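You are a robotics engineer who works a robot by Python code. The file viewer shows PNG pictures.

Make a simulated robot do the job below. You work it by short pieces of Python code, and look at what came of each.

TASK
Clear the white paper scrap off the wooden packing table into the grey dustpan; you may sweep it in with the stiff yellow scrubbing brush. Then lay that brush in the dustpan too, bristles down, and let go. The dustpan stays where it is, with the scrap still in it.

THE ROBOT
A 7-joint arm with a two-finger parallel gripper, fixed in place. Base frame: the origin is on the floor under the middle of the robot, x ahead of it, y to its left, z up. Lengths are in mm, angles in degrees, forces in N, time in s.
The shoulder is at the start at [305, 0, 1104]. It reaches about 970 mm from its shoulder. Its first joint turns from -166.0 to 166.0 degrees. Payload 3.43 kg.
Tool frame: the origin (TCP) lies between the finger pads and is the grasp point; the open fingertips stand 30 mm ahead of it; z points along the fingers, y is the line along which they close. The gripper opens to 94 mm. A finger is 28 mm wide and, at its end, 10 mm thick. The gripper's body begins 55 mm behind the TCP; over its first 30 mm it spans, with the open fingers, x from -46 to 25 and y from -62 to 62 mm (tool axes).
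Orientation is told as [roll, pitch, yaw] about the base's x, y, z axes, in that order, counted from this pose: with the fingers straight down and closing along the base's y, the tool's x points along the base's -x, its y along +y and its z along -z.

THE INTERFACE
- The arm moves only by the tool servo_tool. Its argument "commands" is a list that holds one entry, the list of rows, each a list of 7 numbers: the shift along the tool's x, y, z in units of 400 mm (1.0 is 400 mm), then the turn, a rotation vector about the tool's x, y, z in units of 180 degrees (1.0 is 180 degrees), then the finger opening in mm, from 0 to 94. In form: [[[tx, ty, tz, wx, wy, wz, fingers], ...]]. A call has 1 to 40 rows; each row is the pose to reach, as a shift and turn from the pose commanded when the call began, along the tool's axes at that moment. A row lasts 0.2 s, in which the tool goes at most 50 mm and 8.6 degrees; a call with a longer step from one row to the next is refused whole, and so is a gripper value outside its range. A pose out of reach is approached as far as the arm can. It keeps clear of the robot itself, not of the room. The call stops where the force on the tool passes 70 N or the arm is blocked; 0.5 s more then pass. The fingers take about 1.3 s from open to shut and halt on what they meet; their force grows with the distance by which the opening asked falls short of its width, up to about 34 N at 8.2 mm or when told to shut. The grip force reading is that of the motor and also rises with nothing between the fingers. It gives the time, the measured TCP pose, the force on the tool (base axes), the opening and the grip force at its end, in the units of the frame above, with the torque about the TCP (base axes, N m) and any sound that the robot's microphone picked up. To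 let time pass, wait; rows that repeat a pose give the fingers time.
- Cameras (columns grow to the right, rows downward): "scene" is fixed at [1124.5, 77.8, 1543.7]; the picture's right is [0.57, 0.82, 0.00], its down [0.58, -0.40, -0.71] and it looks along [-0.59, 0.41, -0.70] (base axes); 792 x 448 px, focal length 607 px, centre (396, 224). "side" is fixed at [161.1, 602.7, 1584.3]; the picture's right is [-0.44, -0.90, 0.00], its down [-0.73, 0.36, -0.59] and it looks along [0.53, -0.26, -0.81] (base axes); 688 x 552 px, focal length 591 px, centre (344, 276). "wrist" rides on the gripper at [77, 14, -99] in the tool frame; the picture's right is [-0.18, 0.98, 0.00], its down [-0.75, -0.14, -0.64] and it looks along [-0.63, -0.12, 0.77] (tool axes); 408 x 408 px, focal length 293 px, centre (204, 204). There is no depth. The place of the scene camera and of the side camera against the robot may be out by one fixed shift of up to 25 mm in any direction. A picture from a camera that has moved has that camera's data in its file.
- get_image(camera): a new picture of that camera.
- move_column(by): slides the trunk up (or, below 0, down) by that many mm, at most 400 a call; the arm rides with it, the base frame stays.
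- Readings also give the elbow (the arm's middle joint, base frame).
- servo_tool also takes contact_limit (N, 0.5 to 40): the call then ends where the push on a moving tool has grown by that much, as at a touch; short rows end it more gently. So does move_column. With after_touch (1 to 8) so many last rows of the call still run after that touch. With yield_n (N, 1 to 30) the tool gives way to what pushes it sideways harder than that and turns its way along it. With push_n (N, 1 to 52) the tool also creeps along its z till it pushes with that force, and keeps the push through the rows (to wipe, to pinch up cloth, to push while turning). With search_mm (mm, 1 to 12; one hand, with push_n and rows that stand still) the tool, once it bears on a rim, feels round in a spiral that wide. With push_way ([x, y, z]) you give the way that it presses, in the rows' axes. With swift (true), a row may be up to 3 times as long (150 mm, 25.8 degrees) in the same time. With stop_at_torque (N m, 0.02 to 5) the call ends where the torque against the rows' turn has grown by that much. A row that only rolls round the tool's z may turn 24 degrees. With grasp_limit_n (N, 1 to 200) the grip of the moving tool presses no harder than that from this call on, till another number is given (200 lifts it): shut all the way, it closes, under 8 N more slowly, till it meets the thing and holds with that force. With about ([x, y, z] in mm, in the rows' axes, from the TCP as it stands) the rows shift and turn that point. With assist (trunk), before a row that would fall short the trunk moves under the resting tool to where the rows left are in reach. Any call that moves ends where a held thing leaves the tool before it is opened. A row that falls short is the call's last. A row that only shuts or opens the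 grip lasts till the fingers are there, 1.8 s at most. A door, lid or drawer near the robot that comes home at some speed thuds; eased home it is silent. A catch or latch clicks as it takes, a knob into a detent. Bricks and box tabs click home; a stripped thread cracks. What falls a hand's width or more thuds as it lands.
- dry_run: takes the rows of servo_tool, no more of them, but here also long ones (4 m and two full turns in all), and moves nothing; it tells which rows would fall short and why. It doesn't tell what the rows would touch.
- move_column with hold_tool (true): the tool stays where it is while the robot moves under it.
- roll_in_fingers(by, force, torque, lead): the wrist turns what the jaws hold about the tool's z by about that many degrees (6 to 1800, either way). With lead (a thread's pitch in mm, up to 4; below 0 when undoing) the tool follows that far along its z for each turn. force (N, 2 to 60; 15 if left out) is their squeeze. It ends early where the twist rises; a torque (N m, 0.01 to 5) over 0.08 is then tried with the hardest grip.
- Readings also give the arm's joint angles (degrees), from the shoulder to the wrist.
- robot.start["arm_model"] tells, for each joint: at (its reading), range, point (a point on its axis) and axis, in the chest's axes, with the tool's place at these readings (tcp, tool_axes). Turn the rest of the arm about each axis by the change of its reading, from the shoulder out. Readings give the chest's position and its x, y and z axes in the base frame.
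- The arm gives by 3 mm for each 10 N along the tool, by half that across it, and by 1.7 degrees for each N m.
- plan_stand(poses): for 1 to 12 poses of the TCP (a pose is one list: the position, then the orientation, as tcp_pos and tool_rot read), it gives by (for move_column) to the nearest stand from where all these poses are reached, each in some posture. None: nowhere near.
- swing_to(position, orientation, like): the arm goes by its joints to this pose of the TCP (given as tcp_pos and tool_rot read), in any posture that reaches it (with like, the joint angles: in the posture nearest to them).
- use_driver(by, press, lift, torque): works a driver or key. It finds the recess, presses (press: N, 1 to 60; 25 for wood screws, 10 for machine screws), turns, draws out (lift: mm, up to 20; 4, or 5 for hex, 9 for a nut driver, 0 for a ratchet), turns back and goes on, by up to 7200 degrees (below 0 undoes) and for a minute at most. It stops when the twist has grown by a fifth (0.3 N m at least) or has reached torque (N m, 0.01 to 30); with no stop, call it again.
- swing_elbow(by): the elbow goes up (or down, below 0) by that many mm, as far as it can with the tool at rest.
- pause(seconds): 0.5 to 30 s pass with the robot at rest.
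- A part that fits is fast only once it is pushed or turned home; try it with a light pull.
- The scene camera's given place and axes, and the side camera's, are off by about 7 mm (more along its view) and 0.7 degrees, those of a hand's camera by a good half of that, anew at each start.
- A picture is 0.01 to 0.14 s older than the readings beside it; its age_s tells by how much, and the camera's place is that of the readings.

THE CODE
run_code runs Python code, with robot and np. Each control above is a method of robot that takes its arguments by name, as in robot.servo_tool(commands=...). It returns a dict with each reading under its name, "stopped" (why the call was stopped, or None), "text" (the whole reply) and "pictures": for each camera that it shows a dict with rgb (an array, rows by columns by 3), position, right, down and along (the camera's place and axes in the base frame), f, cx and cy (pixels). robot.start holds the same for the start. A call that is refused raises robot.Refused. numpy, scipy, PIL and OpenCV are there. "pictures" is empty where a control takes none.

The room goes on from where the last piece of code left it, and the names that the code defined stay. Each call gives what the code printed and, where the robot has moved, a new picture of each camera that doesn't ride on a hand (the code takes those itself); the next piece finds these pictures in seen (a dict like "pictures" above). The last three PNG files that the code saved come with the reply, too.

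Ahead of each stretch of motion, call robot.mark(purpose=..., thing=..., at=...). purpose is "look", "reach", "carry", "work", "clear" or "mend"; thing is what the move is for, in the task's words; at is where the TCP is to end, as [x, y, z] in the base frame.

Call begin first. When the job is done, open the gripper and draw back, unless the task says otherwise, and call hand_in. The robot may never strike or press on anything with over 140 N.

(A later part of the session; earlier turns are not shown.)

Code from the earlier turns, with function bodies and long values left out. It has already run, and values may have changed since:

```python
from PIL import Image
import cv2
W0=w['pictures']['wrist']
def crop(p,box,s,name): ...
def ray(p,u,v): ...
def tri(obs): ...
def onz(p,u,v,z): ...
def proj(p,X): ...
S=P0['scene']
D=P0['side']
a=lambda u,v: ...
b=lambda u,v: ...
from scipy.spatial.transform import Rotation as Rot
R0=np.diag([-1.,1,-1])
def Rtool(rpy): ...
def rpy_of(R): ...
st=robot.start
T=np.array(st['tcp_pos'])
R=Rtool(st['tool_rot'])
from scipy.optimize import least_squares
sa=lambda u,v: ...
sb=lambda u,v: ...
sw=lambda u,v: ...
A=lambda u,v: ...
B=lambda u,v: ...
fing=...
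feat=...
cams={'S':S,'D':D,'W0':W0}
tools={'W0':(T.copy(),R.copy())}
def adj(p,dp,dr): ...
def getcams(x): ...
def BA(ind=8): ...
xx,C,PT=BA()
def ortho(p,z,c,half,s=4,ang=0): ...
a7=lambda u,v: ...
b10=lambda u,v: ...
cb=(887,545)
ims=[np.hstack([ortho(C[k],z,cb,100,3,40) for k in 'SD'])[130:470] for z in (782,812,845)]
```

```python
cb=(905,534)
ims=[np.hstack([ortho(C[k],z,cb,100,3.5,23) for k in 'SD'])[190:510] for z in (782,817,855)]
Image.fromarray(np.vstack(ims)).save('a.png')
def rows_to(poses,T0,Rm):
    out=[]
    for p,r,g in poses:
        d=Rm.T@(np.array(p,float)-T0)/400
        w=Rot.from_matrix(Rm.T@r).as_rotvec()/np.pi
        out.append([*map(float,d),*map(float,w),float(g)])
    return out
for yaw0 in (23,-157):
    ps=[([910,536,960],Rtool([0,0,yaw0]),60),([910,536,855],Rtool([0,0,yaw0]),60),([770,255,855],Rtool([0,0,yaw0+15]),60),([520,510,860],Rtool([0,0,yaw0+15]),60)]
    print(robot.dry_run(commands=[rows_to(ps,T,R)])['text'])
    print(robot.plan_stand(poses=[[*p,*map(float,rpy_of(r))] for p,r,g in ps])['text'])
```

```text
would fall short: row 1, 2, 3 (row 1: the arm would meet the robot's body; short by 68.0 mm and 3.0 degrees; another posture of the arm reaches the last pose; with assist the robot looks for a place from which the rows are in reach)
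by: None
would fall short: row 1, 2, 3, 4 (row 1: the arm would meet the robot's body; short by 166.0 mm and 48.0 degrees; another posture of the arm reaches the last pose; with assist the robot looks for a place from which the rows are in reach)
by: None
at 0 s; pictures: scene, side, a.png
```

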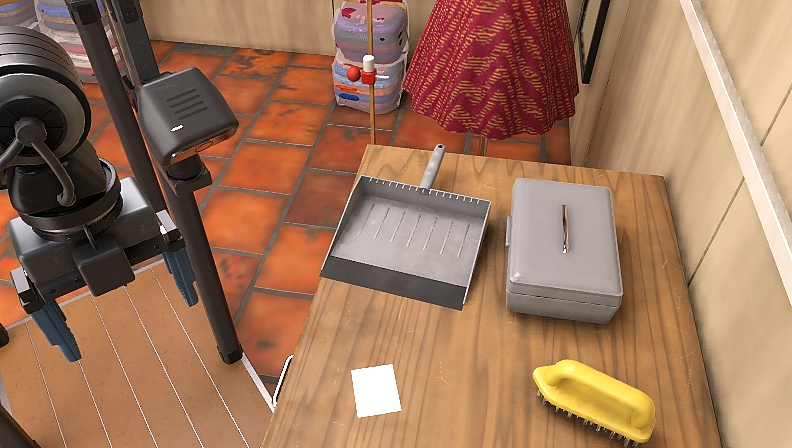

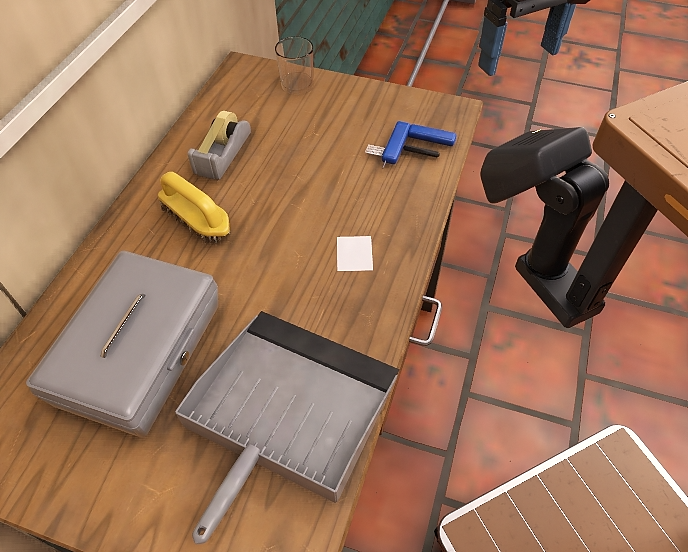

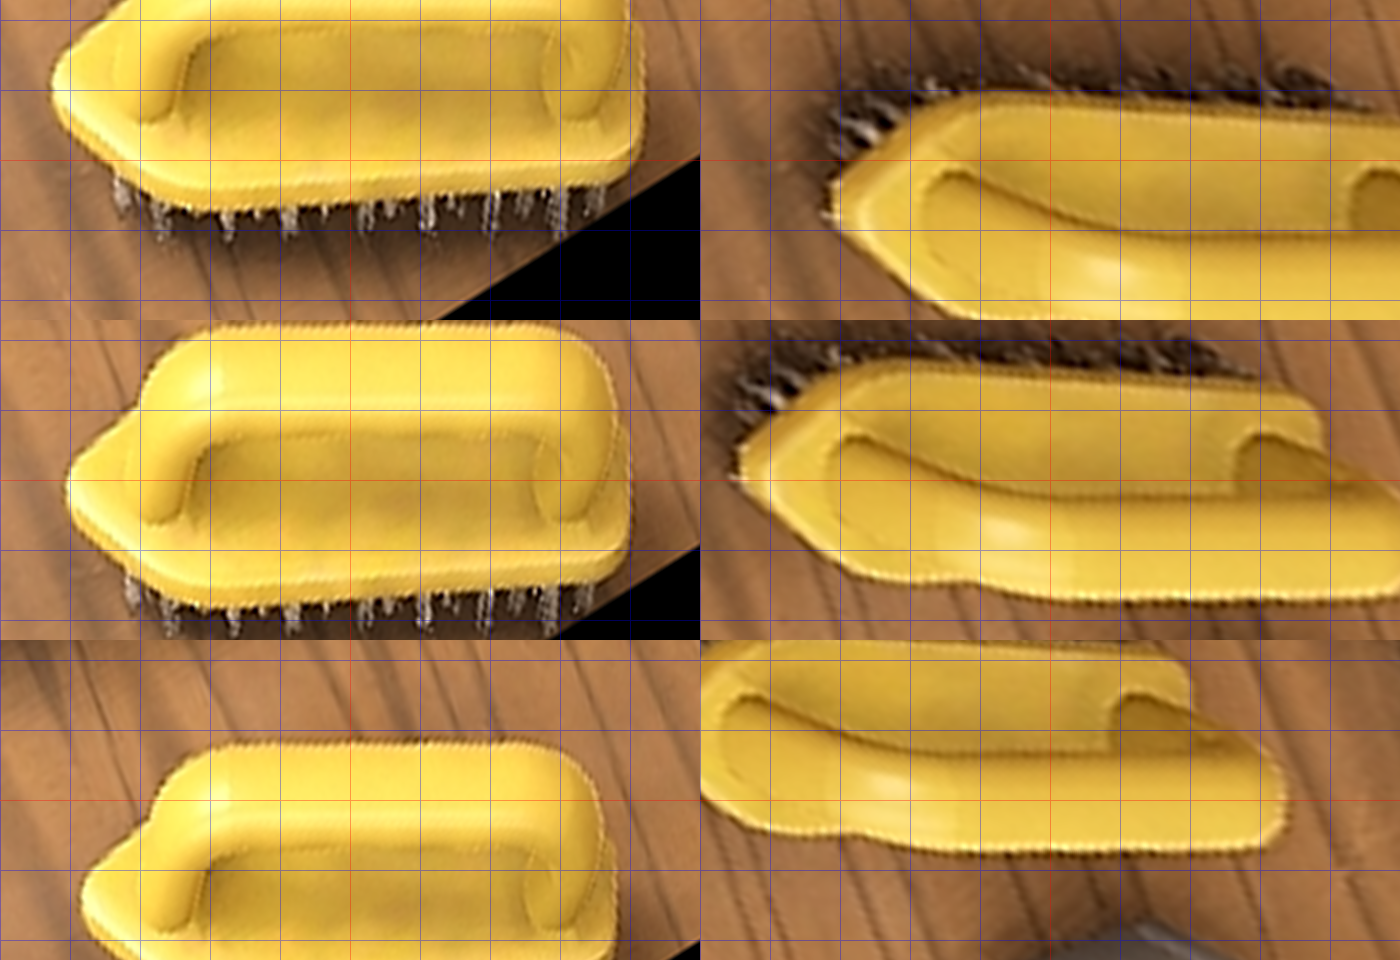

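```python
AM=st['arm_model']
q0=np.array(AM['at']);rng=np.array(AM['range']);AP=np.array(AM['point']);AX=np.array(AM['axis'])
AX/=np.linalg.norm(AX,axis=1)[:,None]
chest=np.array(st['chest position']);CA=np.array(st['chest axes']).T
def fk(q,ch=None):
    ch=chest if ch is None else ch
    Rm=np.eye(3);t=np.zeros(3);J=[]
    for i in range(7):
        J.append(ch+CA@(Rm@AP[i]+t))
        Q=Rot.from_rotvec(AX[i]*np.radians(q[i]-q0[i])).as_matrix()
        t=t+Rm@(AP[i]-Q@AP[i]);Rm=Rm@Q
    return ch+CA@(Rm@np.array(AM['tcp'])+t),CA@Rm@np.array(AM['tool_axes']).T,np.array(J)
print(fk(q0))
print('head',tri([(C['S'],178,128),(C['D'],537,131)]))
for name,p,yaw in [('above',[908,535,930],23),('grasp',[908,535,855],23),('grasp2',[890,528,855],23),('start',[770,255,855],38),('lip',[600,440,855],38),('end',[520,510,860],38)]:
    for pitch in (0,-10,-20,-30):
        r=Rtool([0,pitch,yaw])
        print(name,pitch,robot.plan_stand(poses=[[*p,0,pitch,yaw]])['text'],'|',robot.dry_run(commands=[rows_to([(p,r,60)],T,R)])['text'])
```

```text
(array([ 689.7,   78.5, 1129.7]), array([[-1.,  0.,  0.],
       [ 0.,  1., -0.],
       [-0., -0., -1.]]), array([[ 304.5,   -0. , 1203.4],
       [ 304.5,   -0. , 1103.4],
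       [ 395.6,  -78.2, 1116.6],
       [ 627.9, -234.2, 1168.9],
       [ 671.6, -140.6, 1231.5],
       [ 689.7,   78.5, 1334.7],
       [ 689.7,   78.5, 1264.7]]))
head (array([ 513.3,  201.3, 1154.5]), [0.8, 0.8])
above 0 by: None | would fall short: row 1 (row 1: the arm would meet the robot's body; short by 65.0 mm and 3.0 degrees; no clear posture reaches the last pose from here; it does with the tool turned by [12.0, -28.0, 0.0] degrees about the base axes; with assist the robot looks for a place from which the rows are in reach)
above -10 by: None | would fall short: row 1 (row 1: the arm would meet the robot's body; short by 31.0 mm and 1.0 degrees; no clear posture reaches the last pose from here; it does with the tool turned by [27.0, -11.0, 4.0] degrees about the base axes; with assist the robot looks for a place from which the rows are in reach)
above -20 by: None | every row is in reach
above -30 by: 0.0 | every row is in reach
grasp 0 by: None | would fall short: row 1 (row 1: the arm would meet the robot's body; short by 63.0 mm and 3.0 degrees; no clear posture reaches the last pose from here; with assist the robot looks for a place from which the rows are in reach)
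grasp -10 by: None | would fall short: row 1 (row 1: the arm would meet the robot's body; short by 27.0 mm and 1.0 degrees; no clear posture reaches the last pose from here; it does with the tool turned by [27.0, -11.0, 4.0] degrees about the base axes; with assist the robot looks for a place from which the rows are in reach)
grasp -20 by: None | every row is in reach
grasp -30 by: 0.0 | every row is in reach
grasp2 0 by: None | would fall short: row 1 (row 1: the arm would meet the robot's body; short by 42.0 mm and 2.0 degrees; no clear posture reaches the last pose from here; it does with the tool turned by [28.0, -11.0, 0.0] degrees about the base axes; with assist the robot looks for a place from which the rows are in reach)
grasp2 -10 by: None | would fall short: row 1 (row 1: the arm would meet the robot's body; short by 6.0 mm and 0.0 degrees; another posture of the arm reaches the last pose; with assist the robot looks for a place from which the rows are in reach)
grasp2 -20 by: 0.0 | every row is in reach
grasp2 -30 by: 0.0 | every row is in reach
start 0 by: 0.0 | every row is in reach
start -10 by: 0.0 | every row is in reach
start -20 by: 0.0 | every row is in reach
start -30 by: 0.0 | every row is in reach
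lip 0 by: 0.0 | every row is in reach
lip -10 by: 0.0 | every row is in reach
lip -20 by: 0.0 | every row is in reach
lip -30 by: 0.0 | every row is in reach
end 0 by: 0.0 | would fall short: row 1 (row 1: the arm would meet the robot's body; short by 337.0 mm and 24.0 degrees; another posture of the arm reaches the last pose; with assist the robot looks for a place from which the rows are in reach)
end -10 by: 0.0 | would fall short: row 1 (row 1: the arm would meet the robot's body; short by 362.0 mm and 27.0 degrees; another posture of the arm reaches the last pose; with assist the robot looks for a place from which the rows are in reach)
end -20 by: 0.0 | would fall short: row 1 (row 1: the arm would meet the robot's body; short by 374.0 mm and 30.0 degrees; another posture of the arm reaches the last pose; with assist the robot looks for a place from which the rows are in reach)
end -30 by: 0.0 | would fall short: row 1 (row 1: the arm would meet the robot's body; short by 381.0 mm and 35.0 degrees; another posture of the arm reaches the last pose; with assist the robot looks for a place from which the rows are in reach)
at 0 s; pictures: scene, side
```

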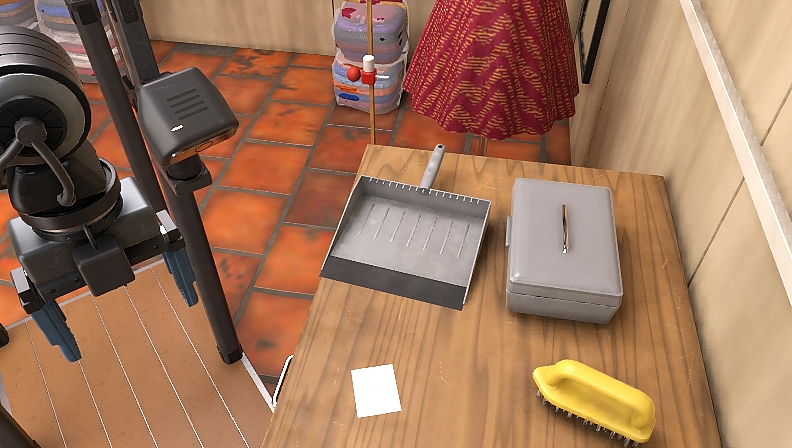

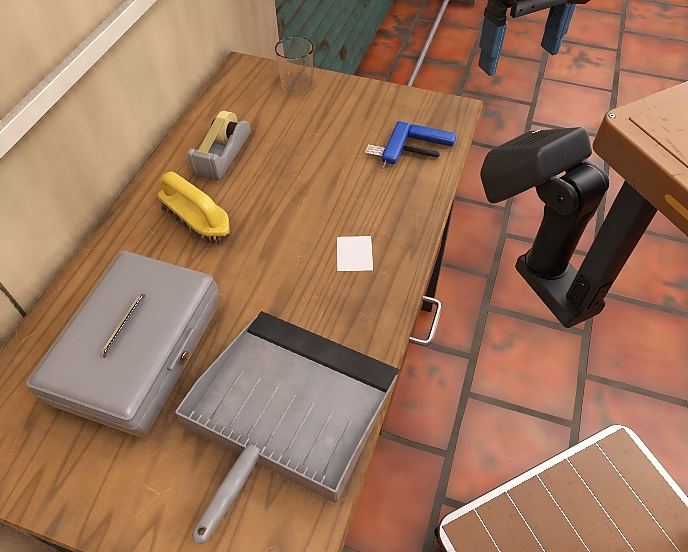

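```python
from scipy.spatial.transform import Slerp
L=(PT['lipL']+PT['lipR'])/2;eu=PT['lipR']-PT['lipL'];eu[2]=0;eu/=np.linalg.norm(eu);ev=np.array([-eu[1],eu[0],0])
panyaw=np.degrees(np.arctan2(eu[1],eu[0]))
def pan(u,v,z): 
    p=L+u*eu+v*ev;p[2]=z;return p
def uv(p): return np.array([(p-L)@eu,(p-L)@ev,p[2]])
print(panyaw,{k:uv(v) for k,v in PT.items()})
for pitch in (-22,-25,-28,-30):
    r1=Rtool([0,pitch,23]);r2=Rtool([0,pitch,panyaw])
    G=np.array([906,534.5,857.])
    ps=[(G-r1[:,2]*90,r1,60),(G,r1,60),(G+[-10,-10,35],r1,60),(pan(30,-268,885),r2,60),(pan(30,-268,857),r2,60),(pan(20,-60,857),r2,60),(pan(10,20,862),r2,60),(pan(10,85,860),r2,60),(pan(10,85,860)-r2[:,2]*60,r2,60),(pan(40,40,1000),r2,60)]
    print(pitch,robot.dry_run(commands=[rows_to(ps,T,R)])['text'])
    print(robot.plan_stand(poses=[[*map(float,p),*map(float,rpy_of(r))] for p,r,g in ps])['text'])
```

```text
37.82850418128758 {'p1': array([  -8.4, -151.6,  782. ]), 'p2': array([  45.1, -124.4,  782. ]), 'p3': array([  78.7, -190.8,  781.7]), 'p4': array([  25.8, -218.2,  781.7]), 'lipL': array([-119.6,    0. ,  781.8]), 'lipR': array([119.6,   0. , 781.7]), 'lipL2': array([-117.5,   44.7,  786.4]), 'lipR2': array([116.7,  44.8, 787.7]), 'backL': array([-121.4,  211.6,  828.8]), 'backR': array([119.5, 212.8, 829.2]), 'hole': array([ -0.9, 325.3, 841.2]), 'corner': array([ -33.6, -658.1,  781.9]), 'needle': array([  71. , -373.1,  792.9]), 'tag1': array([ 121. , -399. ,  790.5]), 'tag2': array([ 125.1, -422.9,  790.7]), 'trig': array([ -10. , -454.5,  792.5])}
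-22 every row is in reach
by: None
-25 every row is in reach
by: 0.0
-28 every row is in reach
by: 0.0
-30 every row is in reach
by: 0.0
at 0 s; pictures: scene, side
```

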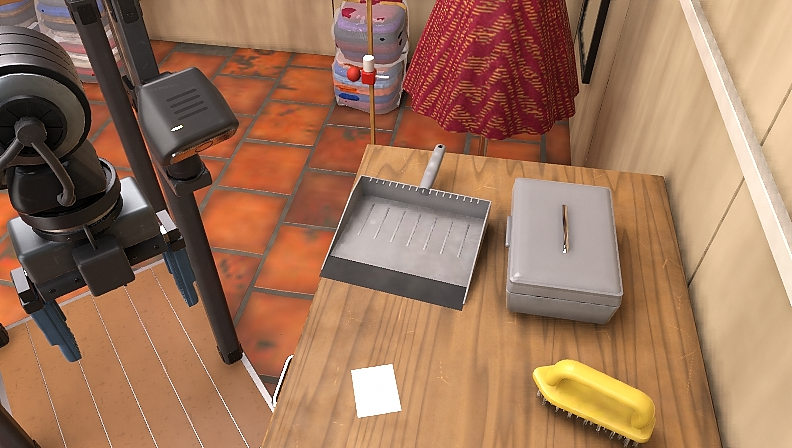

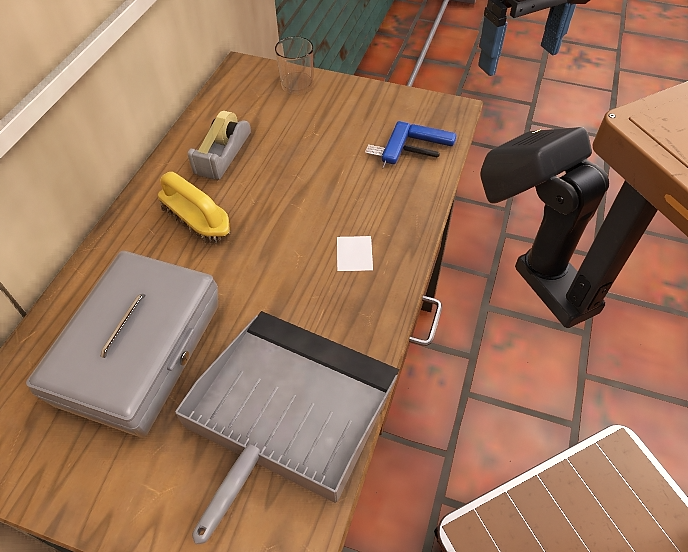

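```python
from scipy.interpolate import PchipInterpolator
cmdT=T.copy();cmdR=R.copy();cmdG=94.
def path(way,r1,g1,step=40,nmin=3,bez=True):
    pts_=np.array([cmdT]+[np.array(w,float) for w in way])
    s=np.linspace(0,1,400)
    if bez:
        from scipy.special import comb
        n=len(pts_)-1
        cur=sum(comb(n,i)*((1-s)**(n-i)*s**i)[:,None]*pts_[i] for i in range(n+1))
    else:
        d=np.r_[0,np.cumsum(np.linalg.norm(np.diff(pts_,axis=0),axis=1))]
        cur=PchipInterpolator(d/d[-1],pts_)(s)
    al=np.r_[0,np.cumsum(np.linalg.norm(np.diff(cur,axis=0),axis=1))]
    ang=np.degrees(Rot.from_matrix(cmdR.T@r1).magnitude())
    n=int(max(nmin,np.ceil(al[-1]*1.34/step),np.ceil(ang*1.34/7)))
    t=np.arange(1,n+1)/n;a_=.25;vm=1/(1-a_)
    e=np.where(t<a_,vm*t*t/(2*a_),np.where(t>1-a_,1-vm*(1-t)**2/(2*a_),vm*(t-a_/2)))
    sl=Slerp([0,1],Rot.from_matrix([cmdR,r1]))
    return [(np.array([np.interp(k*al[-1],al,cur[:,j]) for j in range(3)]),sl(min(k,1)).as_matrix(),cmdG+(g1-cmdG)*k) for k in e]
def run(ps,**kw):
    global cmdT,cmdR,cmdG,last
    last=robot.servo_tool(commands=[rows_to(ps,cmdT,cmdR)],**kw)
    print(last['text'])
    if last['stopped'] is None: cmdT,cmdR,cmdG=np.array(ps[-1][0],float),ps[-1][1],ps[-1][2]
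    else: cmdT,cmdG=np.array(last['tcp_pos'],float),ps[-1][2]
    print('cmd',cmdT,rpy_of(cmdR))
    return last
PITCH=-25
r1=Rtool([0,PITCH,23]);r2=Rtool([0,PITCH,panyaw])
G=np.array([906,534.5,857.]);pre=G-r1[:,2]*85
ps=path([G-r1[:,2]*210,pre],r1,64,step=46)
d=robot.dry_run(commands=[rows_to(ps,cmdT,cmdR)]);print(len(ps),d['text'])
if 'every row' in d['text']:
    robot.mark(purpose='reach',thing='yellow scrubbing brush',at=[float(v) for v in G])
    run(ps)
    W1=robot.get_image(camera='wrist')['pictures']['wrist']
    cams['W1']=W1;tools['W1']=(np.array(last['tcp_pos']),Rtool(last['tool_rot']))
    crop(W1,(0,0,408,408),3,'w.png')
```

```text
16 every row is in reach
t: 4.5
tcp_pos: [871.9, 519.4, 937.4]
tool_rot: [0.0, -25.1, 22.8]
wrist_force: [1.3, -1.0, -0.5]
wrist_torque: [-0.07, -0.01, 0.0]
finger_gap: 65.1
gripper_force: 0.0
joint angles: [-15.1, 94.5, -94.1, 63.9, 74.4, -74.6, 59.2]
elbow: [683.1, 140.9, 1132.8]
joints allow a turn about the tool's z of: [120.0, -230.0]
trunk travel left (down, up): [-219.0, 271.0]
chest position: [307.0, 1.2, 1101.2]
chest axes: [[1.0, 0.0, -0.0017], [0.0, 1.0, -0.0009], [0.0017, 0.0009, 1.0]]
cmd [872.9 520.5 934. ] [ -0. -25.  23.]
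at 4 s; pictures: scene, side, w.png
```

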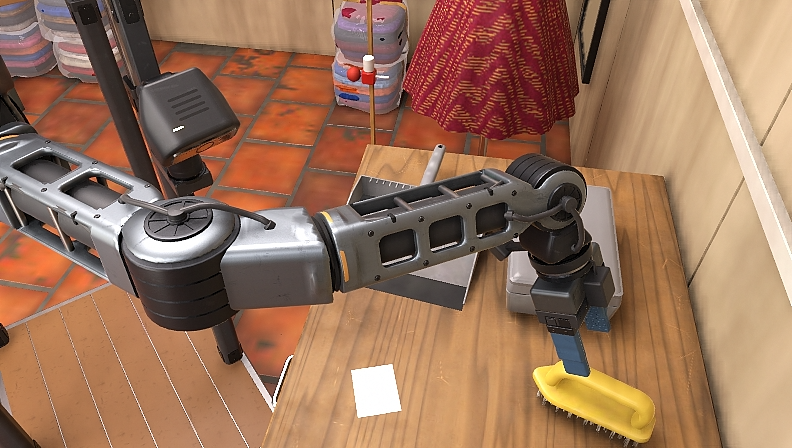

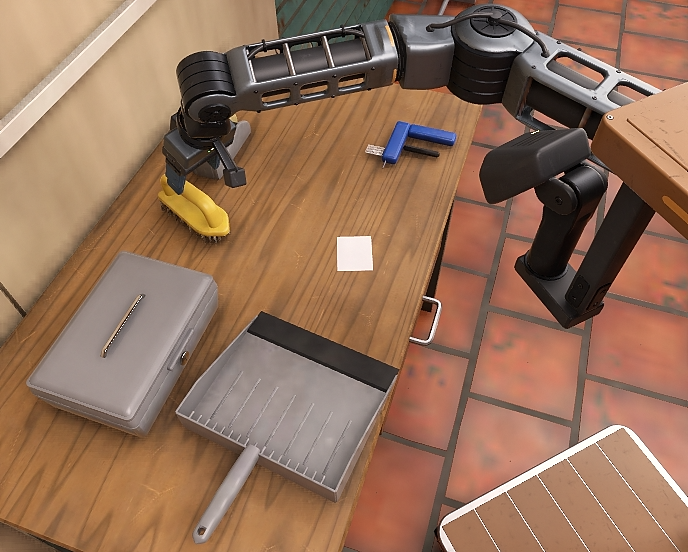

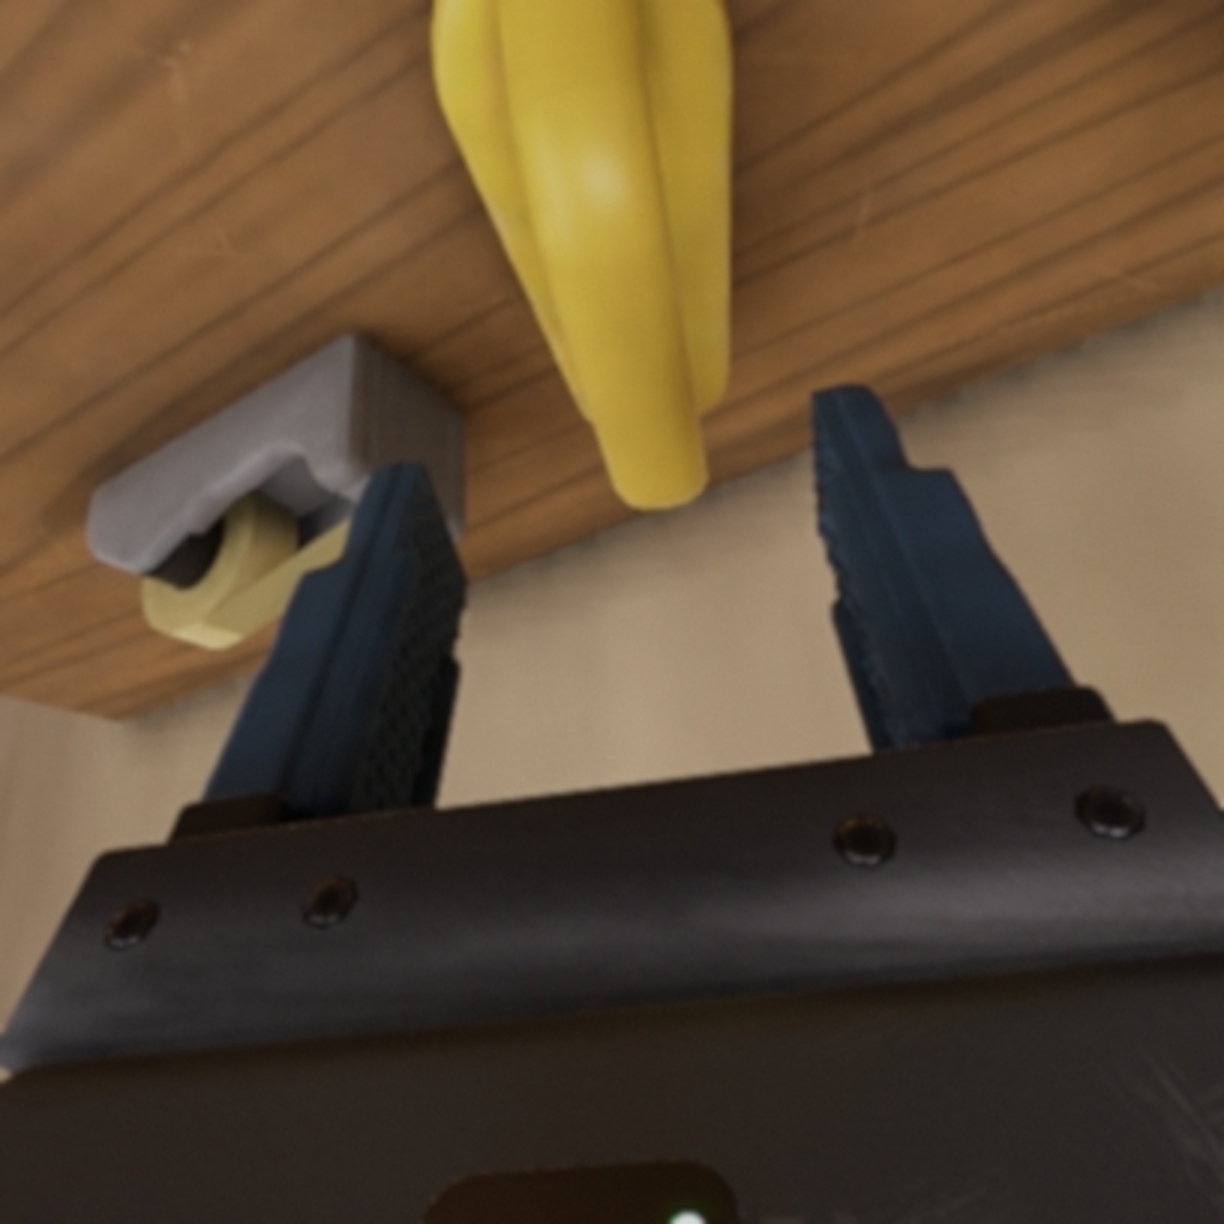

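```python
t1,Rr1=tools['W1']
print('cam in tool',Rr1.T@(W1['position']-t1),'fk',fk(np.array(last['joint angles']),np.array(last['chest position']))[0])
C=getcams(xx)
ims=[ortho(C['W1'],z,cb,100,5,23)[270:730] for z in (817,857)]
Image.fromarray(np.vstack(ims)).save('a.png')
def overlay(cam,pic,pts_,box,s,name):
    im=Image.fromarray(np.asarray(pic['rgb']).astype(np.uint8)).crop(box)
    im=np.array(im.resize((im.width*s,im.height*s),Image.BICUBIC))
    for X in pts_:
        u,v=(proj(cam,X)-box[:2])*s
        cv2.circle(im,(int(u),int(v)),4,(255,0,0),1)
    Image.fromarray(im).save(name)
fp=[t1+Rr1@np.array([sx*13,sy*y,30]) for sx in(-1,1) for sy in(-1,1) for y in(32.5,42.5)]
overlay(C['S'],seen['scene'],fp,(510,280,680,448),6,'b.png')
overlay(C['W1'],W1,fp,(0,0,408,300),3,'w.png')
print('dispenser corner',tri([(C['W1'],352/3,334/3),b10(740,197)]))
```

```text
cam in tool [ 76.2  14.  -99.1] fk [871.3 520.3 939.3]
dispenser corner (array([938. , 475.4, 830.4]), [0.8, 0.8])
at 4 s; pictures: a.png, b.png, w.png
```

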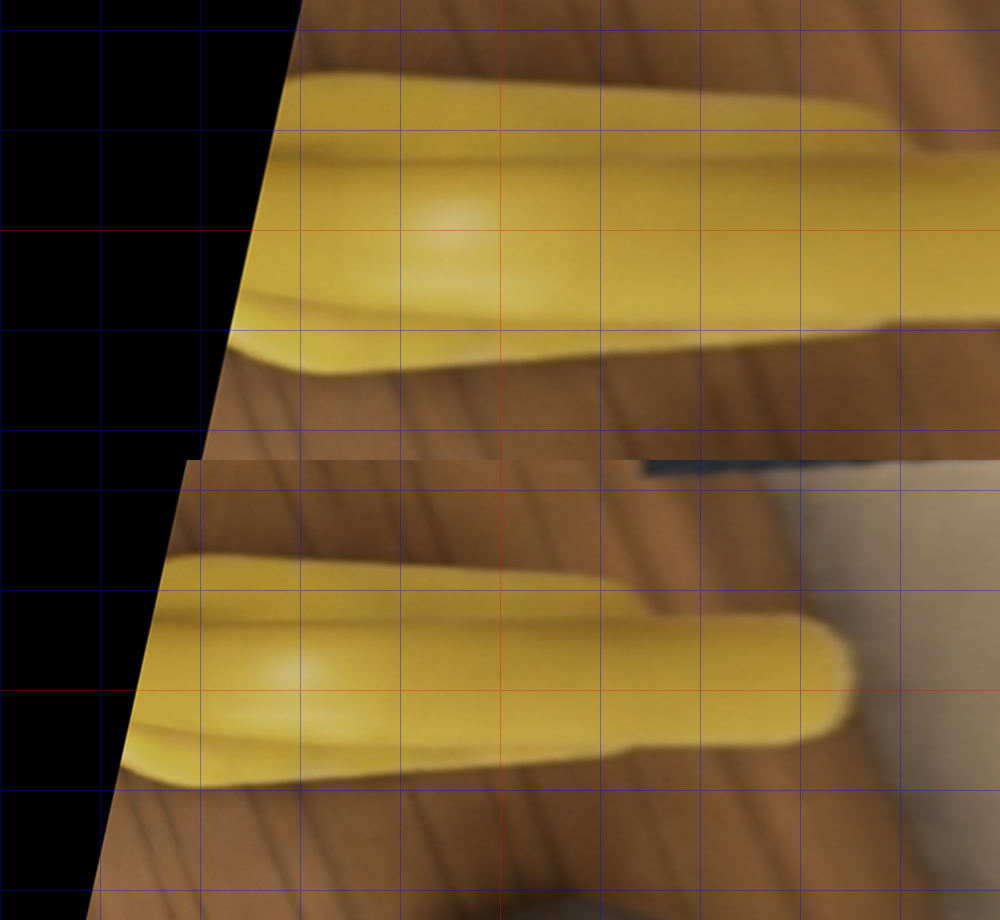

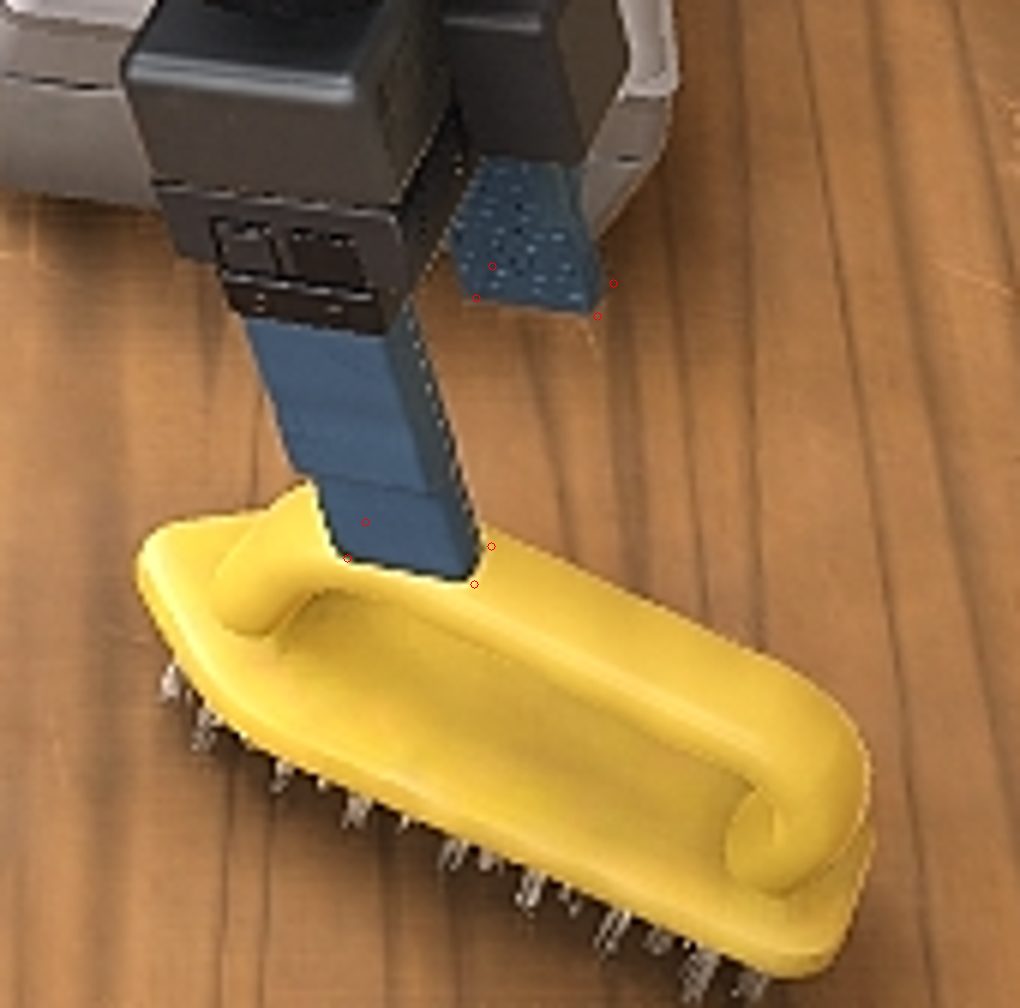

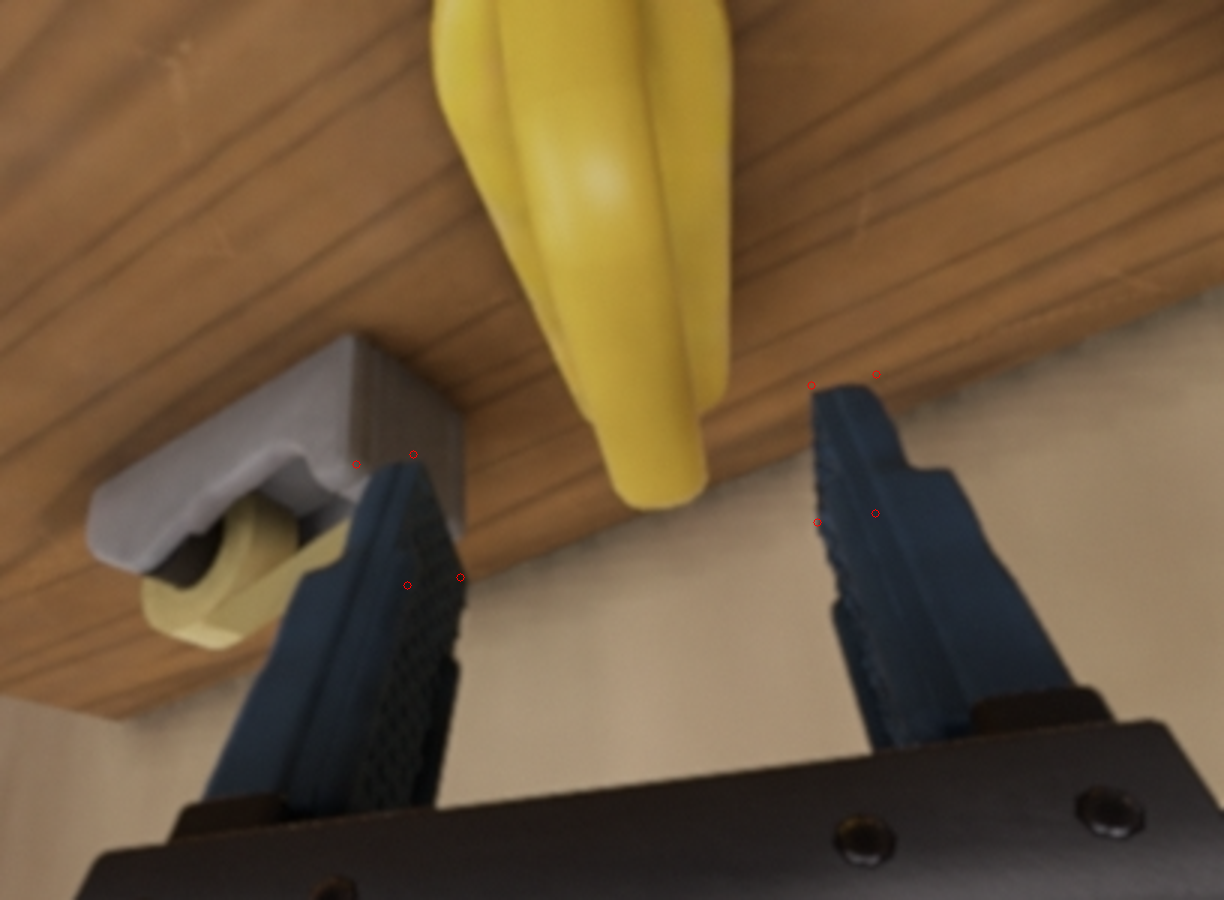

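```python
Mw=Rtool([0,0,0]).T@np.array([W0['right'],W0['down'],W0['along']]).T
Mw1=Rr1.T@np.array([W1['right'],W1['down'],W1['along']]).T
Mw0=R.T@np.array([W0['right'],W0['down'],W0['along']]).T
Mw=Rot.from_matrix([Mw0,Mw1]).mean().as_matrix()
def tool_from(Wp):
    r=Rot.from_matrix(np.array([Wp['right'],Wp['down'],Wp['along']]).T@Mw.T).as_matrix()
    return Wp['position']-r@np.array([77,14,-99.]),r
tools['W0']=tool_from(W0);tools['W1']=tool_from(W1)
for k in tools:print(k,tools[k][0],rpy_of(tools[k][1]))
xx,C,PT=BA()
print('tip',tri([a7(100,180),b10(825,700)]))
print('handle front top',tri([a7(375,145),b10(575,385)]))
t1,Rr1=tools['W1']
fp=[t1+Rr1@np.array([sx*13,sy*y,30]) for sx in(-1,1) for sy in(-1,1) for y in(32.5,42.5)]
overlay(C['S'],seen['scene'],fp,(510,280,680,448),6,'b.png')
ims=[ortho(C[k],859,cb,100,5,23)[330:670] for k in ('W1','S','D')]
Image.fromarray(np.vstack(ims)).save('a.png')
```

```text
W0 [ 690.3   78.9 1131.2] [-0.1  0.1  0. ]
W1 [872.5 519.8 937.9] [ -0.  -25.1  22.9]
cost 13.977506884507648 128 
 [[-15.7   3.    0.2]
 [  0.3   0.3  -0.2]
 [  3.5  -1.7  -1.1]
 [  0.4  -0.4   0.2]
 [  4.1  -1.2  -2.2]
 [ -0.2   0.3   0.1]
 [-13.    2.8  -1.9]] [785.3  12.9  30.3] 3.548757952650679
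p1 [665.5 305.6 785.4] [2.  2.2 3.5]
p2 [691.1 359.9 785.4] [2.2 2.5 3.6]
p3 [758.3 328.  785.2] [2.1 2.4 3.6]
p4 [733.3 274.  785.1] [1.9 2.  3.5]
lipL [484.9 357.2 785.3] [2.6 2.6 3.6]
lipR [673.8 503.7 785.1] [2.7 3.5 3.6]
lipL2 [459.1 393.8 789.8] [2.8 2.8 3.9]
lipR2 [644.  537.3 791.2] [2.8 3.8 3.9]
backL [353.9 523.2 832.2] [3.6 3.6 4.2]
backR [543.4 671.6 832.6] [3.4 4.6 4.1]
hole [379.4 686.8 844.6] [4.  4.8 4.6]
corner [ 955.6 -109.7  785.3] [3.8 3.1 3.6]
needle [863.8 179.4 796.4] [2.7 1.9 4.1]
tag1 [919.1 189.6 794. ] [3.2 2.1 4.4]
tag2 [937.  173.2 794.2] [3.2 2.1 4.3]
trig [849.6  65.5 796. ] [3.  1.9 4.5]
[ 0.4 -0.9 -0.4  0.2 -0.3 -0.3  0.7  0.9 -1.9  0.3 -0.4  0.4  0.2 -0.6
 -0.3  0.1 -0.4  0.2  0.8  0.2  0.5 -0.5 -0.6  0.1  0.2  0.2  0.1 -0.4
  0.9 -0.5  0.2  0.2  0.2  0.3  0.2  0.1  0.2  0.1  0.2  0.2 -0.3 -0.
 -0.5 -0.3 -0.  -0.1 -0.1 -0.6  0.1  0.   0.1  0.6  0.3 -0.2  0.8 -0.
  0.7 -0.  -0.  -0.3 -0.1 -0.3 -0.2 -0.2 -0.4  0.  -0.3 -0.   1.2 -0.2
  1.1  0.1 -1.4  0.1 -0.7 -0.   0.1 -0.   0.1  0.   0.3 -0.1  0.2  0.
  0.2  1.1  0.   0.8  0.1  0.3  0.4  0.2  0.4 -0.5 -0.8 -0.3 -0.9 -0.1
 -0.1 -0.  -0.1 -0.5 -0.5 -0.3 -0.5]
tip (array([829. , 500. , 819.9]), [0.6, 0.6])
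handle front top (array([870.3, 520.1, 867.2]), [0.1, 0.1])
at 4 s; pictures: b.png, a.png
```

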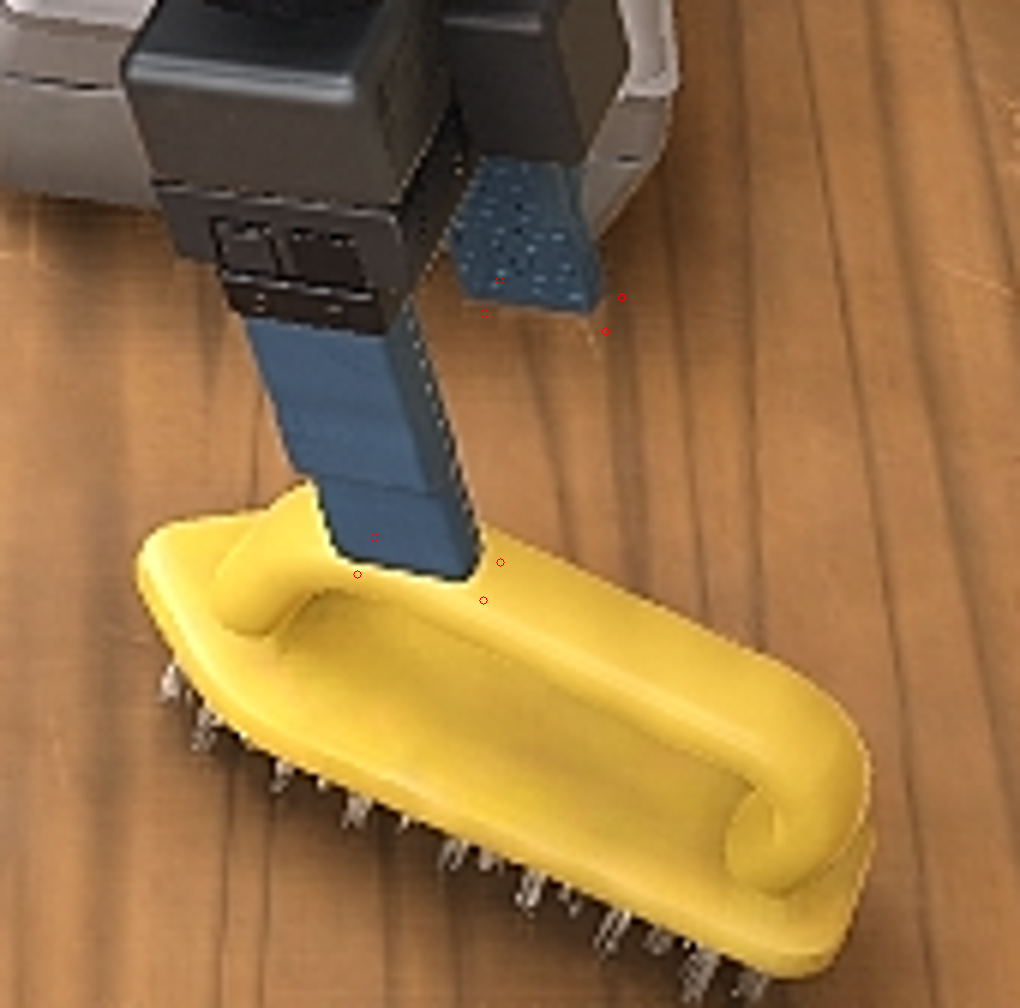

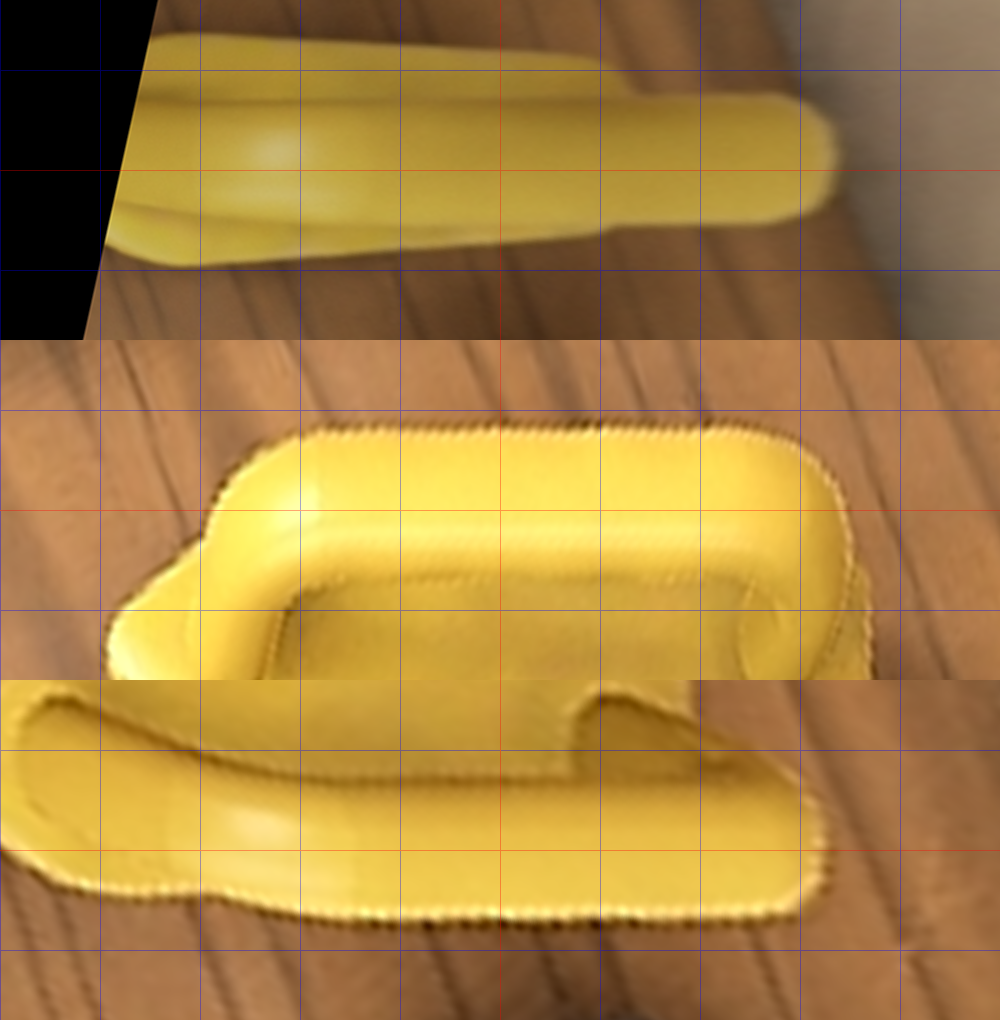

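```python
S1=seen['scene'];D1=seen['side']
cmdT=tools['W1'][0].copy()
G=np.array([905.3,535.5,858.])
robot.mark(purpose='reach',thing='yellow scrubbing brush',at=[float(v) for v in G])
ps=path([G],r1,48,step=24)
ps+=[(G,r1,0)]
run(ps)
W2=robot.get_image(camera='wrist')['pictures']['wrist']
t2,Rr2=tool_from(W2);print(t2,rpy_of(Rr2))
crop(W2,(0,0,408,408),2,'w.png')
```

```text
t: 6.9
tcp_pos: [905.6, 536.0, 857.0]
tool_rot: [0.1, -24.9, 22.8]
wrist_force: [0.1, -0.9, 0.2]
wrist_torque: [0.0, -0.03, -0.01]
finger_gap: 29.6
gripper_force: 34.1
joint angles: [-21.2, 87.4, -96.0, 48.8, 72.4, -67.4, 52.2]
elbow: [665.3, 180.8, 1082.5]
joints allow a turn about the tool's z of: [120.0, -220.0]
trunk travel left (down, up): [-219.0, 271.0]
chest position: [306.4, 1.0, 1103.8]
chest axes: [[1.0, 0.0, -0.0017], [0.0, 1.0, -0.001], [0.0017, 0.001, 1.0]]
cmd [905.3 535.5 858. ] [  0. -25.  23.]
[905.5 537.2 857.5] [ -0.1 -24.9  22.8]
at 7 s; pictures: scene, side, w.png
```

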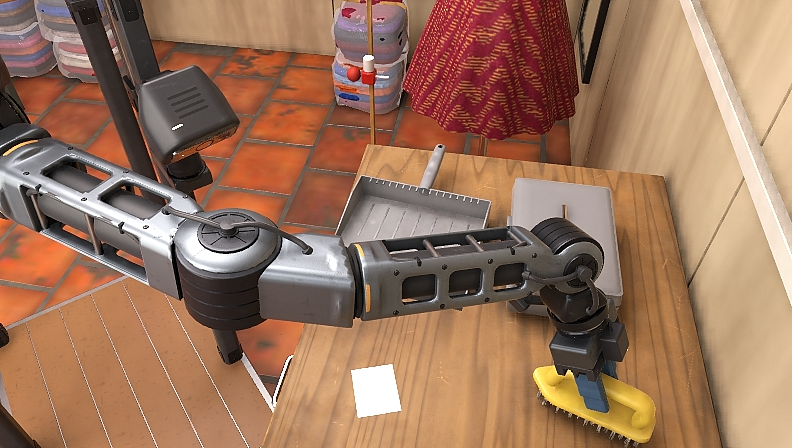

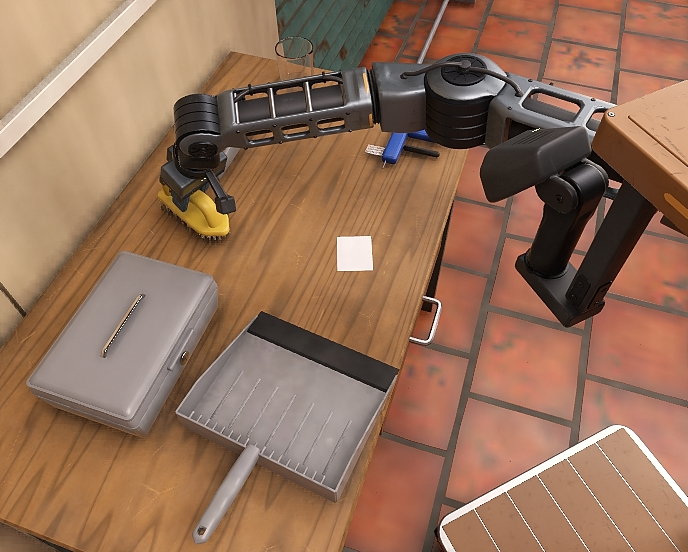

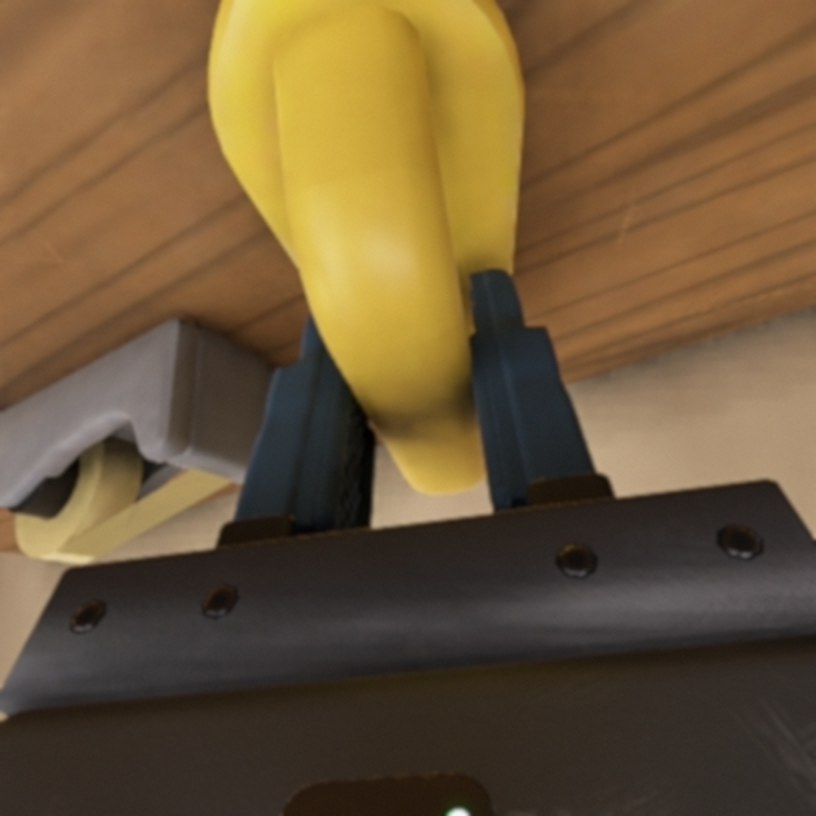

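```python
W2=robot.get_image(camera='wrist')['pictures']['wrist']
cmdG=0
st0=pan(30,-266,865)
ps=path([G+[-8,-5,55],pan(190,-150,910),pan(35,-268,925),st0],r2,0,step=44)
d=robot.dry_run(commands=[rows_to(ps,cmdT,cmdR)]);print(len(ps),d['text'])
for p,_,_ in ps:print(uv(p))
if 'every row' in d['text']:
    robot.mark(purpose='carry',thing='yellow scrubbing brush',at=[float(v) for v in pan(30,-266,858)])
    run(ps)
    W3=robot.get_image(camera='wrist')['pictures']['wrist']
    t3,Rr3=tool_from(W3);print(t3,rpy_of(Rr3))
    Image.fromarray(np.hstack([W2['rgb'],W3['rgb']]).astype(np.uint8)).resize((1632,816),Image.BICUBIC).save('w.png')
```

```text
12 every row is in reach
[ 318.7 -116.   864.4]
[ 306.7 -118.9  880. ]
[ 278.3 -128.9  894.1]
[ 242.3 -144.4  902.5]
[ 206.4 -161.8  906.9]
[ 170.9 -180.6  908.7]
[ 136.  -200.5  908.4]
[ 101.7 -221.2  905.7]
[  68.3 -242.3  899. ]
[  42.3 -259.1  886.6]
[  31.3 -265.7  871.5]
[  30. -266.  865.]
t: 9.1
tcp_pos: [793.4, 308.9, 905.9]
tool_rot: [0.0, -25.3, 33.8]
wrist_force: [0.1, 0.1, 0.0]
wrist_torque: [0.0, -0.01, 0.0]
finger_gap: 0.0
gripper_force: 24.8
joint angles: [19.3, 95.0, -95.5, 112.4, 69.6, -70.7, 64.2]
elbow: [696.2, -96.3, 1133.1]
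joints allow a turn about the tool's z of: [140.0, -240.0]
trunk travel left (down, up): [-217.0, 273.0]
chest position: [307.3, 0.4, 1099.7]
chest axes: [[1.0, 0.0, -0.0017], [0.0, 1.0, -0.0004], [0.0017, 0.0004, 1.0]]
stopped in row 9: the held thing left the tool; the commanded pose is now the measured one
cmd [793.4 308.9 905.9] [  0. -25.  23.]
[792.9 310.5 904.5] [ -0.  -25.3  33.8]
at 9 s; pictures: scene, side, w.png
```

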